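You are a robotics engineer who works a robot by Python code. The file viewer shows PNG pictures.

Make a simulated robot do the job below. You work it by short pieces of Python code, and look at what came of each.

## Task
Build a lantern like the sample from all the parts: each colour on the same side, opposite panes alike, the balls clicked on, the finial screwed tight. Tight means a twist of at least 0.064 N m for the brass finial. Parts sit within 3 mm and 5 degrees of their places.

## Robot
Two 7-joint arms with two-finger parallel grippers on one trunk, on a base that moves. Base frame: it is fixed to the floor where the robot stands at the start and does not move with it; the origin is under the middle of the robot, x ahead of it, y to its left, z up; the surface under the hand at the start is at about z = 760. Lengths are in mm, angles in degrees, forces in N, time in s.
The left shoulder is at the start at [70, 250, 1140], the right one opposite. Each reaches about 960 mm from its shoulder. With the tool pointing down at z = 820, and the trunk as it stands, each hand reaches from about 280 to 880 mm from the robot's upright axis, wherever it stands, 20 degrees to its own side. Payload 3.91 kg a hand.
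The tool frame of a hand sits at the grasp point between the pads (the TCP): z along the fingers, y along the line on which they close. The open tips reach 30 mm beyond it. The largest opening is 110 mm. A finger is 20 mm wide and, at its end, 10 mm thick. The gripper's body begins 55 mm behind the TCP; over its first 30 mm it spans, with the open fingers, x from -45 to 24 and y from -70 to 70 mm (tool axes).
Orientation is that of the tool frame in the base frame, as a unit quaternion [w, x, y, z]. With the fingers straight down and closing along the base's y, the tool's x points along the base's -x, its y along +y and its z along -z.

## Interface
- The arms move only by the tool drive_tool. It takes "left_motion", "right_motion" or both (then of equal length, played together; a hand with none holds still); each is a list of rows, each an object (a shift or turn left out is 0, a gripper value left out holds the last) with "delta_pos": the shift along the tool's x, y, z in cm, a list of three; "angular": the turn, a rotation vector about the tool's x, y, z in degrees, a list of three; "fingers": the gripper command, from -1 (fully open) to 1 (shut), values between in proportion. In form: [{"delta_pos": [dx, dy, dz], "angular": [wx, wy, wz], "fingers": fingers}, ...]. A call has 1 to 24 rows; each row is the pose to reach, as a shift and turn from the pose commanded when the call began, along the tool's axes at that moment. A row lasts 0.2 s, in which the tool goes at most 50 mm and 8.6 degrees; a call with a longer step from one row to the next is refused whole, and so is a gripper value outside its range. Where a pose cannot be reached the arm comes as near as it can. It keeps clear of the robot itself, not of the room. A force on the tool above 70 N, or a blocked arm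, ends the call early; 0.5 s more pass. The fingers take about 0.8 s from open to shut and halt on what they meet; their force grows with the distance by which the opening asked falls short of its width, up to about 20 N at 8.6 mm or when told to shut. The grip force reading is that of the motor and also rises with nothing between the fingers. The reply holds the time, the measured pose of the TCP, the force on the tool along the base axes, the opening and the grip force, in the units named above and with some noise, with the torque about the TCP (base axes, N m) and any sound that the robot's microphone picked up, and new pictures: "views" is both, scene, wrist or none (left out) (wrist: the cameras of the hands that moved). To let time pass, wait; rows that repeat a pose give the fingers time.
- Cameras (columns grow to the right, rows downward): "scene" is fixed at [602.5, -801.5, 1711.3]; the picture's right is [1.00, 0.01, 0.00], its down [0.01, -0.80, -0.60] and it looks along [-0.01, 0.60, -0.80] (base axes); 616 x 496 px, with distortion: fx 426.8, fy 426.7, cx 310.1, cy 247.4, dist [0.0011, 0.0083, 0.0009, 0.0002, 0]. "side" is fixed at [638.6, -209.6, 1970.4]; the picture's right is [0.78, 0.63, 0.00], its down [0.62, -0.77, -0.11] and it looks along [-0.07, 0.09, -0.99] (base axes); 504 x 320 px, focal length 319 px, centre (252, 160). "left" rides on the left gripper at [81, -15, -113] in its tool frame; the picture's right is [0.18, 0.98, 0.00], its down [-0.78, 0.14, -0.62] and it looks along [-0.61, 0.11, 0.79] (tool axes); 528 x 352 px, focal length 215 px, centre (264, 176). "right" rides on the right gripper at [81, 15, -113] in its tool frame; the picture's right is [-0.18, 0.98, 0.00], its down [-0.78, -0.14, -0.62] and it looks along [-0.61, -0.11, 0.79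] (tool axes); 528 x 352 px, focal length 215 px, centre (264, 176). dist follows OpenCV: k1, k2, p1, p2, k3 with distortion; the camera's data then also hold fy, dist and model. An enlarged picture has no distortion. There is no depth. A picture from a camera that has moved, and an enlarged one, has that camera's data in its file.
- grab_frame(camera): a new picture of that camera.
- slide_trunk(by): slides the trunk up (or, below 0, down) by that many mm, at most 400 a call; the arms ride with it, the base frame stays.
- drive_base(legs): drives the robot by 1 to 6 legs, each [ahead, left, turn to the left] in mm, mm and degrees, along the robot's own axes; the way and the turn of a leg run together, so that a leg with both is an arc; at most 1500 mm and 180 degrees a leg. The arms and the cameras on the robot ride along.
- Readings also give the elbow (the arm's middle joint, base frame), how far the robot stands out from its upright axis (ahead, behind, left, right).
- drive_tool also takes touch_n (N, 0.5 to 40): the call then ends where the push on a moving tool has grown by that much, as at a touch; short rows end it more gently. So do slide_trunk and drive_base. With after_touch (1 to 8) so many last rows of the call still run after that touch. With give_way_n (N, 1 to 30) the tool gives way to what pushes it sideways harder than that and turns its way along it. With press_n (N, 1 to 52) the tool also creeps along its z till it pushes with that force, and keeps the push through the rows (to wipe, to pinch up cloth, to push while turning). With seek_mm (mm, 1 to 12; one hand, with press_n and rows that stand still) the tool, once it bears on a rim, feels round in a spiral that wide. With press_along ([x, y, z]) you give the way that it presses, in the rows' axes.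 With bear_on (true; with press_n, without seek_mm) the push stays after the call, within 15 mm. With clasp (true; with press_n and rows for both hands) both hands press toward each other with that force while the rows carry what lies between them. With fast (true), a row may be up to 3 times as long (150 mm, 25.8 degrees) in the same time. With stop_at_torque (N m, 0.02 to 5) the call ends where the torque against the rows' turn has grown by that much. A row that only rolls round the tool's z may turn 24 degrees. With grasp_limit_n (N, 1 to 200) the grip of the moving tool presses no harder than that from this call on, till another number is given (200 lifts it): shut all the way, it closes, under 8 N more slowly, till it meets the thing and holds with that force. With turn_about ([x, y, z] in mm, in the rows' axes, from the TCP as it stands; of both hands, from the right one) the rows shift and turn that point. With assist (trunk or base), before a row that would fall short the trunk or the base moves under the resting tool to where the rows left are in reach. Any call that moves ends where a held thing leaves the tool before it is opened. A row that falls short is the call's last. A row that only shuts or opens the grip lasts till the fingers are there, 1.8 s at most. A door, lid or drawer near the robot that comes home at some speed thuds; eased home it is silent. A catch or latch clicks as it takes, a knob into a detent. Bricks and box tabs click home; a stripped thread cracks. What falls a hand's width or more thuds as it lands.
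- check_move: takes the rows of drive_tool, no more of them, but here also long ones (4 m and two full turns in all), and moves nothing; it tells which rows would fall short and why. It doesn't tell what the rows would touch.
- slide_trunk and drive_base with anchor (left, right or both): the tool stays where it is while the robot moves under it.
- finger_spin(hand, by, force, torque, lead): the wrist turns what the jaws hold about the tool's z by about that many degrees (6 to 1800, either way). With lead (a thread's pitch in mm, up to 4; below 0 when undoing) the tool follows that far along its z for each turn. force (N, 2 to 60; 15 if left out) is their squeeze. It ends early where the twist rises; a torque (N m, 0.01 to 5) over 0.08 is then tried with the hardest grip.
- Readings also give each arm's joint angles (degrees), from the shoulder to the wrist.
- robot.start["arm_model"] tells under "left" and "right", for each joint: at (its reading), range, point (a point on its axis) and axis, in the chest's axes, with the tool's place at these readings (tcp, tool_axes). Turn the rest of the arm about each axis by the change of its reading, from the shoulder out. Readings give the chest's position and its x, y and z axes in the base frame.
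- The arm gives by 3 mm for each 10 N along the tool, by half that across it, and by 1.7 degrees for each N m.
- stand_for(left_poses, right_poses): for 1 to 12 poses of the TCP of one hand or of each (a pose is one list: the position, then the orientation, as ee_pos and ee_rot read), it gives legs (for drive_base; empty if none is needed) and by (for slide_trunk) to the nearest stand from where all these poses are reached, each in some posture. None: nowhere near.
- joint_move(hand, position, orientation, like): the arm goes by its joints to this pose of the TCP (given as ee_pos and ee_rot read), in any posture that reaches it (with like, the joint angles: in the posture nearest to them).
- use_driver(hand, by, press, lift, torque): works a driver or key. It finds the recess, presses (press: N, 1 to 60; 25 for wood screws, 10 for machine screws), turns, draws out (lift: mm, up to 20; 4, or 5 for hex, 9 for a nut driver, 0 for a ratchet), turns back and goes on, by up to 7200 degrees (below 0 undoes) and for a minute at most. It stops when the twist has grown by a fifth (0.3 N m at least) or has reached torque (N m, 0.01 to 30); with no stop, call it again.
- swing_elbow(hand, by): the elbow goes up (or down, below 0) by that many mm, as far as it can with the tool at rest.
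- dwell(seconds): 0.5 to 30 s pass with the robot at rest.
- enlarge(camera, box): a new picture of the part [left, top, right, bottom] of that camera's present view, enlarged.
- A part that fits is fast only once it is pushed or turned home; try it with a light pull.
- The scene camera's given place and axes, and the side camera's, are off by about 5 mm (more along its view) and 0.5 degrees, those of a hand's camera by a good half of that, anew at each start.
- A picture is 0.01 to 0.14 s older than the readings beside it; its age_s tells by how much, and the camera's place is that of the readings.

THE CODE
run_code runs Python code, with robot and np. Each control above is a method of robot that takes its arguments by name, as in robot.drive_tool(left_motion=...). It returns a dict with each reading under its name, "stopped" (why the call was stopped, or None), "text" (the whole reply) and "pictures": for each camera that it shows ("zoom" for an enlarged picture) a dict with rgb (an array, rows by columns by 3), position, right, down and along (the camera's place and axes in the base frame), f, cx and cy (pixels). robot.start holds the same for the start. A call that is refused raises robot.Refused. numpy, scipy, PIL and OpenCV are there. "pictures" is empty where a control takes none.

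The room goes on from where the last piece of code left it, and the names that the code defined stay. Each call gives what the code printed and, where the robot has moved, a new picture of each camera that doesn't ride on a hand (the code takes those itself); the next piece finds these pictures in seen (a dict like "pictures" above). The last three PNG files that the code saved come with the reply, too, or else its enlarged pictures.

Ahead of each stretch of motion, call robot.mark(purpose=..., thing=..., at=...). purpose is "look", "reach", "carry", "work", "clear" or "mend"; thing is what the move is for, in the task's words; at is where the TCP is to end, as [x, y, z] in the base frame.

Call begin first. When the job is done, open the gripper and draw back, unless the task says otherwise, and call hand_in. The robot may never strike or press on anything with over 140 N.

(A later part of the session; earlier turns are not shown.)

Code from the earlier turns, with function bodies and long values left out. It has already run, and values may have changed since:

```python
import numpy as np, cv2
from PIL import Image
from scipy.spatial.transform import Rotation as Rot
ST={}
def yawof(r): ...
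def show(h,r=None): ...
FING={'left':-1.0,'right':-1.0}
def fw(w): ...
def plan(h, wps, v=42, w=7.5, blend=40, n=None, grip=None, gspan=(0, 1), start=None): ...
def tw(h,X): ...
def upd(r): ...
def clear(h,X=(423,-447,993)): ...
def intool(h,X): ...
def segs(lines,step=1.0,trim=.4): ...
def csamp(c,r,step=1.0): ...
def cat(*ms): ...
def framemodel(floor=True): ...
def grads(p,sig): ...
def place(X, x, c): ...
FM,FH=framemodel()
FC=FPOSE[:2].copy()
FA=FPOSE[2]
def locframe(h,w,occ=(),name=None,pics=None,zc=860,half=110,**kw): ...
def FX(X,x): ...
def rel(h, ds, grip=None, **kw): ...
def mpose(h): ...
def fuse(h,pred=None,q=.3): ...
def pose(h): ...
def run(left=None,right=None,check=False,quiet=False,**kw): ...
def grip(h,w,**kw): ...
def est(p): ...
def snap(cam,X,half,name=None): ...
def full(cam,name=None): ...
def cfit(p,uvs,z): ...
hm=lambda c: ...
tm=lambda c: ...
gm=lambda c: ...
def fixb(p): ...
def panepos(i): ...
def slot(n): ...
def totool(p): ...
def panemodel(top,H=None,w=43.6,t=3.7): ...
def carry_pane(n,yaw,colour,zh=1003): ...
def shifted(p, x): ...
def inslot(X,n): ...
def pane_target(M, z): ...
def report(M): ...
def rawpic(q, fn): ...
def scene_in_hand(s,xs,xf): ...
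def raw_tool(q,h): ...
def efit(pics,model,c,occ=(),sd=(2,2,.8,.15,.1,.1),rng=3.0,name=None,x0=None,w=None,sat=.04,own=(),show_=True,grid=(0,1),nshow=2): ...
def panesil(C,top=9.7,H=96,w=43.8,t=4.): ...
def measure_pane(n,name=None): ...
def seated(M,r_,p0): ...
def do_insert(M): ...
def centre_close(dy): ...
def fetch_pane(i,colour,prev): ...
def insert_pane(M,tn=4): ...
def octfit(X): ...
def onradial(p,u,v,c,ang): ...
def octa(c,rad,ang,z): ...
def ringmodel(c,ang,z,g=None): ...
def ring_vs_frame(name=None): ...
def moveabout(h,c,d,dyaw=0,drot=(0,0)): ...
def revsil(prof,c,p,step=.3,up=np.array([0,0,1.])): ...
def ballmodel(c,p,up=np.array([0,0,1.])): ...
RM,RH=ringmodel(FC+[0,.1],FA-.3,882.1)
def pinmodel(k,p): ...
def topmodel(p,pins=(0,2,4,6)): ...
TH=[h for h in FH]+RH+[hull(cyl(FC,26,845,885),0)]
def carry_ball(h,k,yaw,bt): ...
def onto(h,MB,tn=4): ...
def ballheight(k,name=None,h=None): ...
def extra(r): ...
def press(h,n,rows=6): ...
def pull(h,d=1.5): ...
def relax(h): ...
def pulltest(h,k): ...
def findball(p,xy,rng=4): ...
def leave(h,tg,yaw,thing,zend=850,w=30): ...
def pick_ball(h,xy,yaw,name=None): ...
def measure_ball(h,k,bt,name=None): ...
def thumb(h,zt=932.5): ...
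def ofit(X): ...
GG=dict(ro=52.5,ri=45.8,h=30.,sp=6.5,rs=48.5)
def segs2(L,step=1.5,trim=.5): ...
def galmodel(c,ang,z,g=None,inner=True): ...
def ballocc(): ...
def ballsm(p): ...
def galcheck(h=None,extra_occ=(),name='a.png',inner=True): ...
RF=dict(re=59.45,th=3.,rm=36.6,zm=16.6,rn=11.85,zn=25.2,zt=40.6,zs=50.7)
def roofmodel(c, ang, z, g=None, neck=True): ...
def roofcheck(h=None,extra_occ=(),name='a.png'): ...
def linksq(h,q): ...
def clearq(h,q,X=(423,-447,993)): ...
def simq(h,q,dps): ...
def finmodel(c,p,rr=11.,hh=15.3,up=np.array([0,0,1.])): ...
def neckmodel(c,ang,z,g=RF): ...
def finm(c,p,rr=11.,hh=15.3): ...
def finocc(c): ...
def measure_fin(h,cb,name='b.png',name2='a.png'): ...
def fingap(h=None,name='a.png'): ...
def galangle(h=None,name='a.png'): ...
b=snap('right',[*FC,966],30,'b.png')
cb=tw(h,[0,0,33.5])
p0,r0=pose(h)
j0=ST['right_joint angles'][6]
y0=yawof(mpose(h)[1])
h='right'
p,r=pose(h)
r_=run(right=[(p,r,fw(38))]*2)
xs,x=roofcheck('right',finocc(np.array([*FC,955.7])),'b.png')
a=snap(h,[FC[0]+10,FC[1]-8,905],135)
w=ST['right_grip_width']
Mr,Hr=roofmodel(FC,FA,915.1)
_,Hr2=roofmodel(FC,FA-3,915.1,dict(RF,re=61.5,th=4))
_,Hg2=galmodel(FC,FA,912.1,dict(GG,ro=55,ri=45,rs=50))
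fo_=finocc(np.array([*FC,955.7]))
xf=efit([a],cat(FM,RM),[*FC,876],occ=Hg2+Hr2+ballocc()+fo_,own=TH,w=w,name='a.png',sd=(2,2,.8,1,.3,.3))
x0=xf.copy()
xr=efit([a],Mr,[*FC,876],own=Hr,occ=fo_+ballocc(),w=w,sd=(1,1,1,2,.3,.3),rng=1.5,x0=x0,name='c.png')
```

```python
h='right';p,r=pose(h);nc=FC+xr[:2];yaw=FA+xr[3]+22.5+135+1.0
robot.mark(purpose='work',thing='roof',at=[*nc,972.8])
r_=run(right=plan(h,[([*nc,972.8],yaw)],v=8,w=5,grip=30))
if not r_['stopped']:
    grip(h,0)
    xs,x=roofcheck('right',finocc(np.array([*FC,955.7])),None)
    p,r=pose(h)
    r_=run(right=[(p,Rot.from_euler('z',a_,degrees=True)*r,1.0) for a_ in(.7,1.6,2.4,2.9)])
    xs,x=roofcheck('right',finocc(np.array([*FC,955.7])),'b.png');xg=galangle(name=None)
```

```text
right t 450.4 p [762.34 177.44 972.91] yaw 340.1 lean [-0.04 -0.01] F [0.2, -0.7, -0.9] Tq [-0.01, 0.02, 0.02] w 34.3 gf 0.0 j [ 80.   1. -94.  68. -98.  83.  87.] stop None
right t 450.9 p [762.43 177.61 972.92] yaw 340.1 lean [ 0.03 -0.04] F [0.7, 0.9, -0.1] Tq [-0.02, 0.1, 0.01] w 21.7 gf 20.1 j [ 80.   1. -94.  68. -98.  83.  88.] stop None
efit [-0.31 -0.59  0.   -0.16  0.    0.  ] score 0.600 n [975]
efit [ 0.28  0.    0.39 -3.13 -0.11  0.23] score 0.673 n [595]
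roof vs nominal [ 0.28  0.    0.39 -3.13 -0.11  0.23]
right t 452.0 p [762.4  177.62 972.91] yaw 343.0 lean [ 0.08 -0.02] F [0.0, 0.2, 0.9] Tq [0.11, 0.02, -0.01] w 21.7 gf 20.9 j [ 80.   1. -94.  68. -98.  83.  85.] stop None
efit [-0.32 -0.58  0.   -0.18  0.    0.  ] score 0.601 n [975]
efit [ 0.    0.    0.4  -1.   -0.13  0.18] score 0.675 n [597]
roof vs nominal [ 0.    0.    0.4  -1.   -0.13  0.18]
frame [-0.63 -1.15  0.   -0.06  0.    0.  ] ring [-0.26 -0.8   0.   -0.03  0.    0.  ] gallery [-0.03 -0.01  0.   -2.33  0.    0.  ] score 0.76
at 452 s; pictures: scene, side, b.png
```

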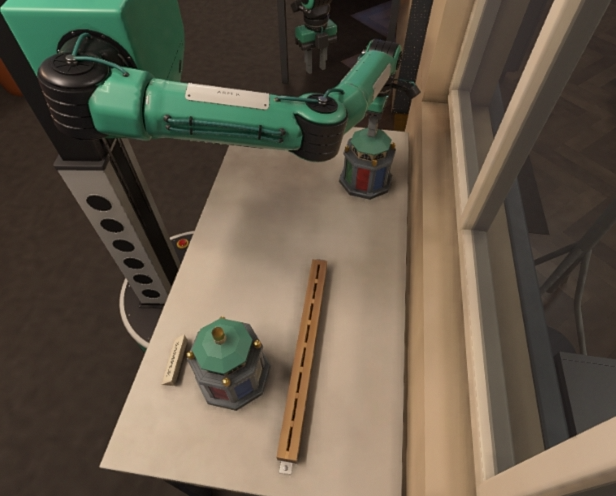

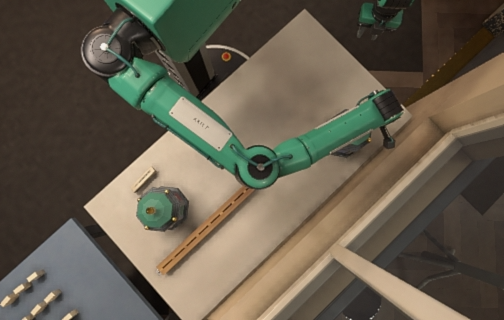

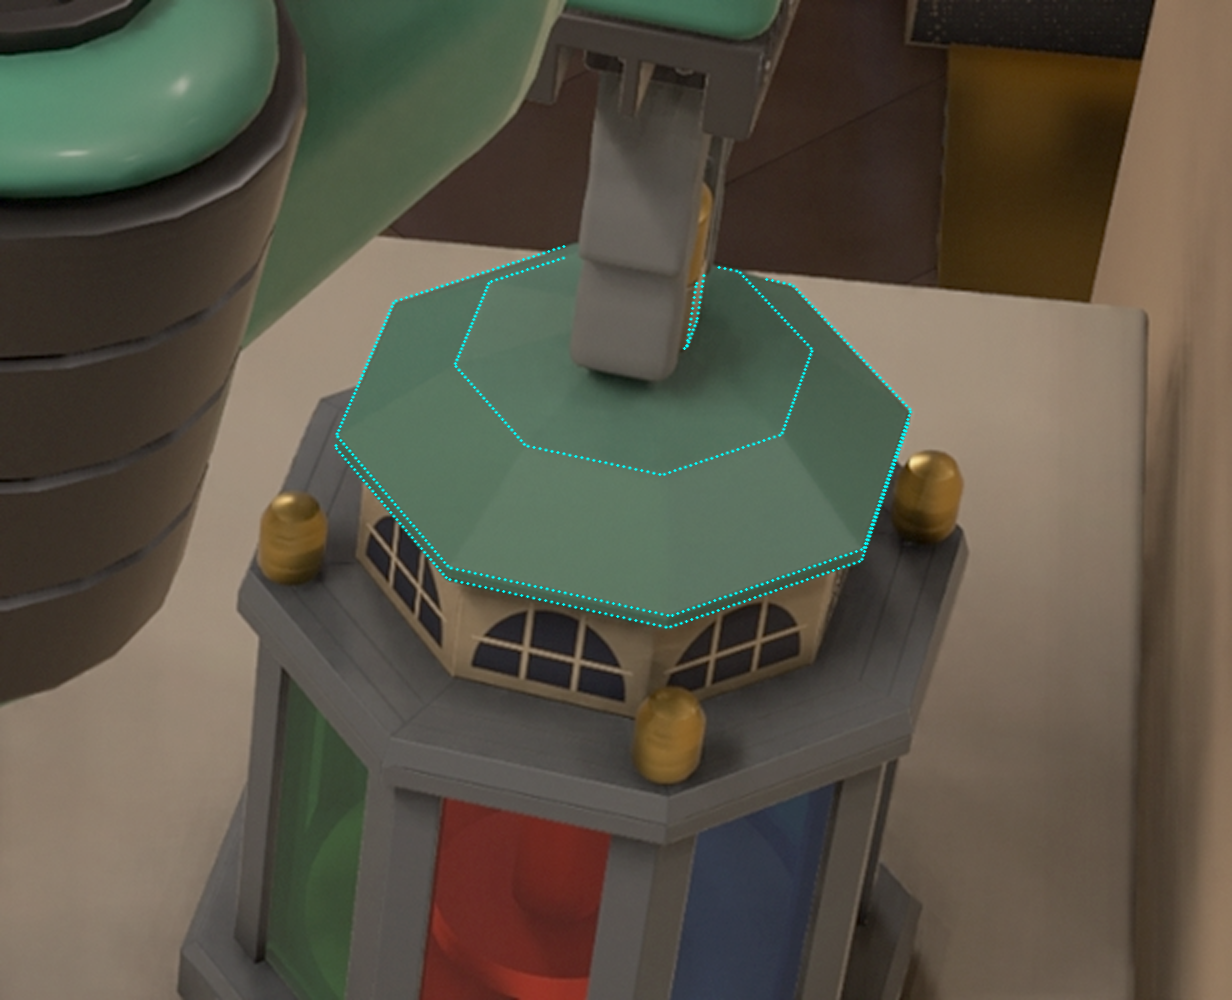

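```python
h='right';p,r=pose(h)
robot.mark(purpose='clear',thing='finial',at=[600,-10,1070])
pl=[(p,r,fw(40))]*2;FING[h]=fw(40)
pl+=plan(h,[([p[0],p[1],1032],'h'),([p[0],p[1],1062],None),([600,-10,1070],'h')],blend=[2,22],v=36,start=(p,r),grip=70,gspan=(.35,.9))
for q in pl: print(np.round(q[0]),round(yawof(q[1])),round(q[2],2))
q=simq('right',ST['right_joint angles'],[[0,0,9]]*10+[[-16.2,-18.8,.8]]*10);print(np.round(q),np.round(linksq('right',q)[3]),clearq('right',q))
c_=run(right=pl,check=True)
if 'every row' in c_['text']:
    r_=run(right=pl);print(clear('right'))
    fa=snap('scene',[*FC,870],48,'a.png');fb=snap('side',[*FC,900],34,'b.png');fc_=snap('scene',[423.6,-447.2,870],62,'c.png')
```

```text
[762. 178. 973.] 343 0.27
[762. 178. 973.] 343 0.27
[762. 178. 981.] 343 0.27
[ 762.  178. 1006.] 343 0.27
[ 762.  178. 1039.] 343 0.27
[ 751.  165. 1062.] 343 0.27
[ 730.  140. 1064.] 343 0.21
[ 708.  115. 1065.] 343 0.12
[ 687.   90. 1066.] 343 0.04
[ 665.   65. 1067.] 343 -0.04
[ 643.   40. 1068.] 343 -0.12
[ 622.   15. 1069.] 343 -0.21
[ 605.   -4. 1070.] 343 -0.27
[ 600.  -10. 1070.] 343 -0.27
[ 87.  35. -89. 120. -93.  90. 102.] [ 545. -378. 1265.] [300. 306. 362. 517.]
14 rows: every row is in reach
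right t 455.6 p [ 599.82  -10.54 1070.35] yaw 343.1 lean [ 0.05 -0.  ] F [-0.2, 0.4, 0.5] Tq [0.03, 0.02, 0.0] w 69.5 gf 0.1 j [ 86.  35. -89. 120. -94.  90. 102.] stop None
[297. 302. 359. 515.]
at 456 s; pictures: scene, side, a.png, b.png, c.png
```

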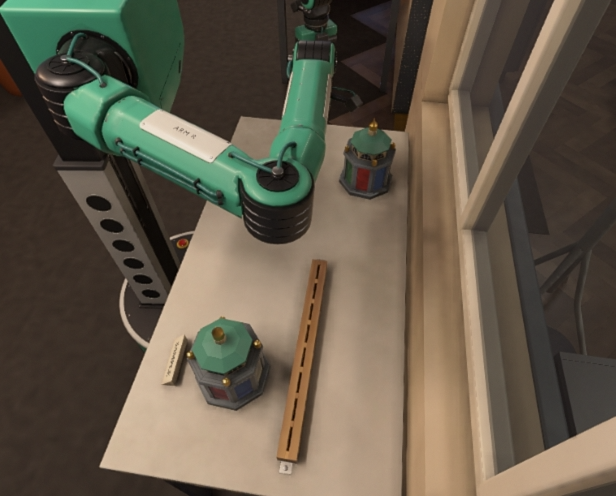

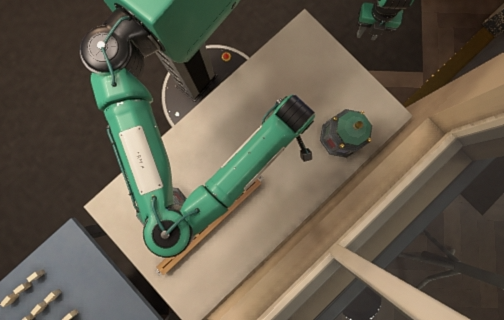

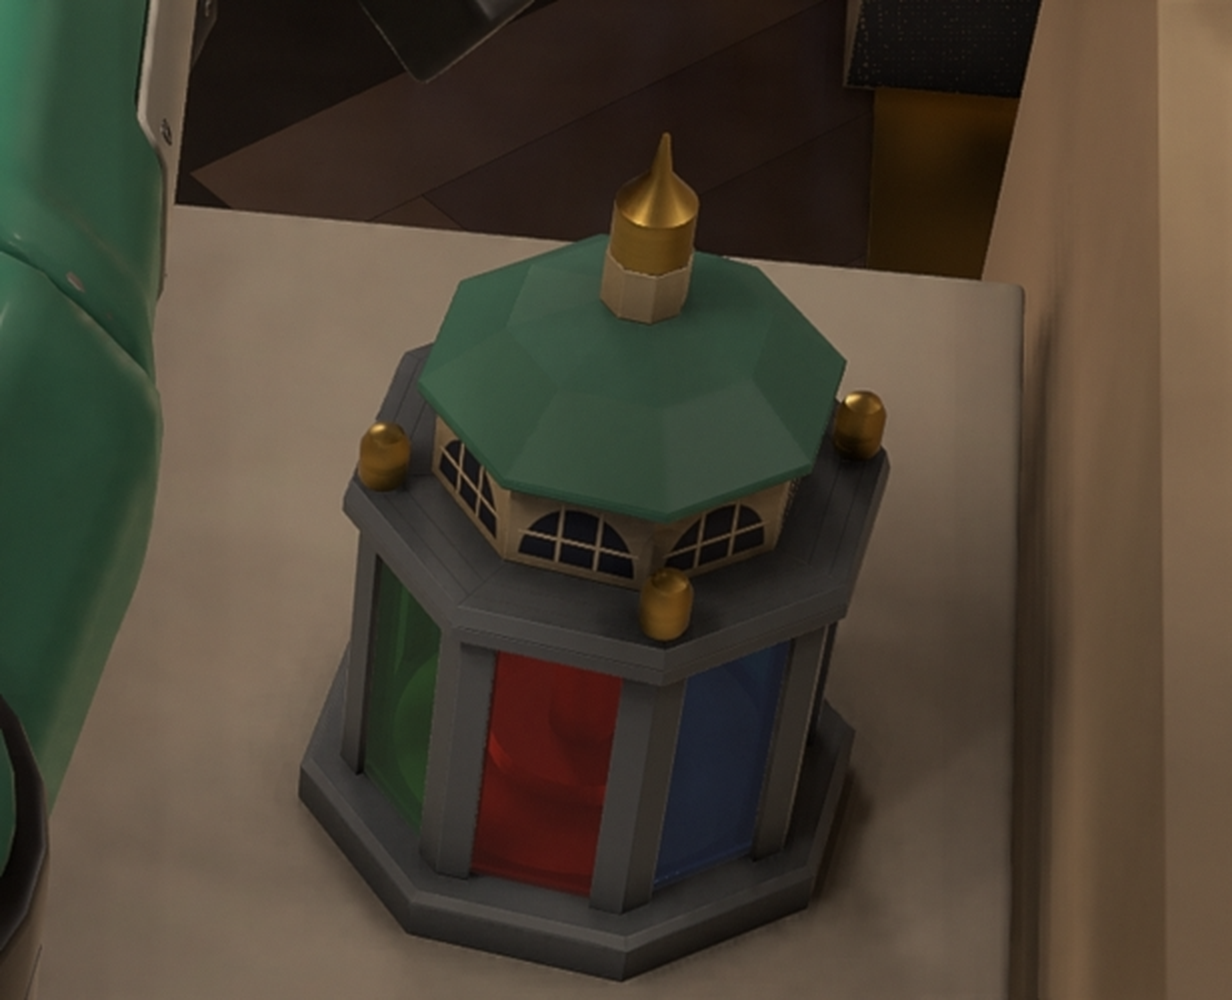

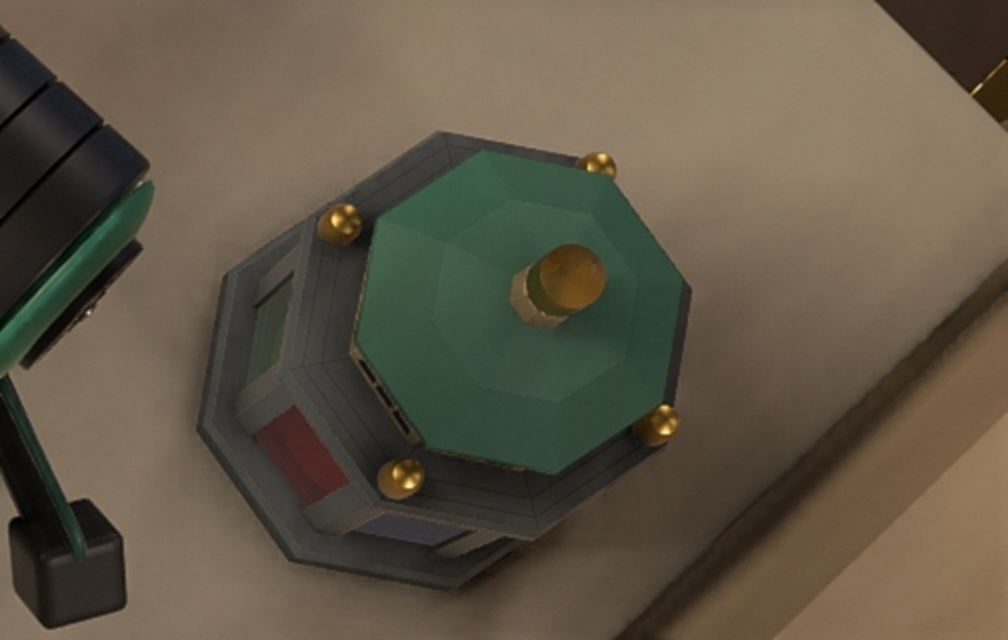

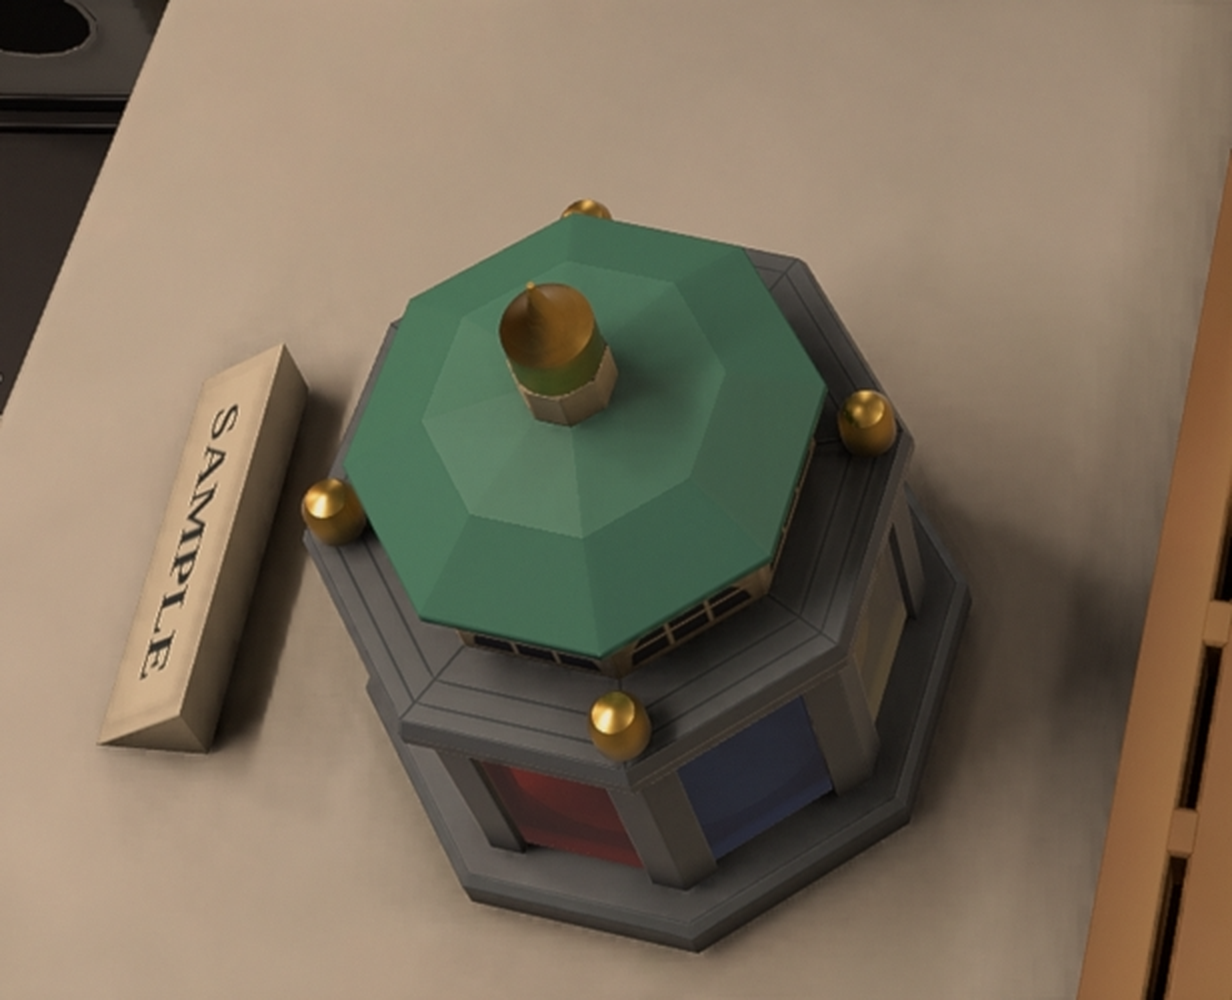

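```python
g=fingap(None,None)
xs,x=roofcheck(None,finocc(np.array([*FC,955.7])),None);xg=galangle(name=None)
for k in(0,2,4): ballheight(k)
now=robot.grab_frame(camera='scene')['pictures']['scene']['rgb'];st0=robot.start['pictures']['scene']['rgb']
Image.fromarray(cv2.resize(np.hstack([st0[100:490,90:430],now[100:490,90:430]]),None,fx=2,fy=2,interpolation=cv2.INTER_CUBIC)).save('a.png')
fr=full('right','b.png')
print(ST['left_grip_width'],ST['right_grip_width'])
```

```text
neck [-0.12 -0.13  0.   -1.23  0.    0.  ] finial vs neck [ 0.09  0.   -0.27  0.    0.   -0.23] score 0.74
efit [-0.33 -0.47  0.   -0.12  0.    0.  ] score 0.606 n [975]
efit [ 0.16  0.    0.39 -0.51 -0.23  0.15] score 0.657 n [673]
roof vs nominal [ 0.16  0.    0.39 -0.51 -0.23  0.15]
frame [-0.57 -0.86  0.   -0.03  0.    0.  ] ring [-0.27 -0.75  0.    0.03  0.    0.  ] gallery [-0.01 -0.05  0.   -2.29  0.    0.  ] score 0.76
ball 0 gap 0.63 score 0.72
ball 2 gap 0.97 score 0.74
ball 4 gap 1.16 score 0.74
35.5 69.5
at 456 s; pictures: a.png, b.png
```

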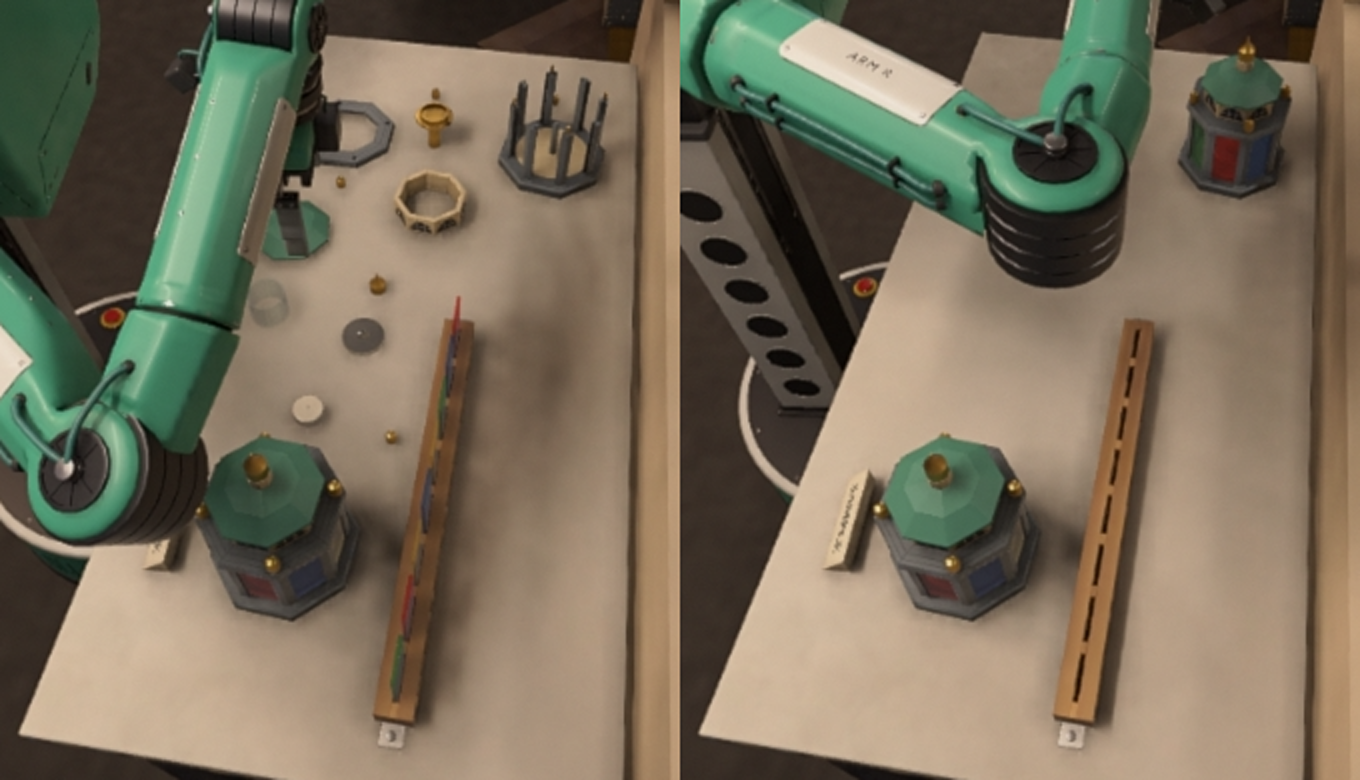

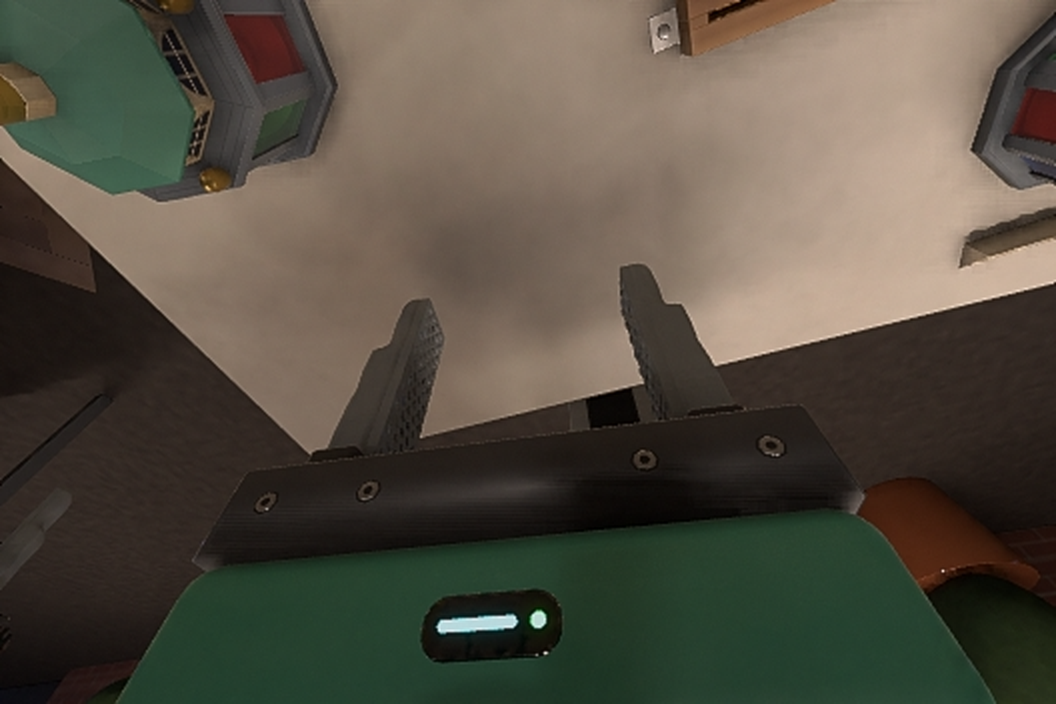

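Request:
hand_in()

```text
Handed in.
```

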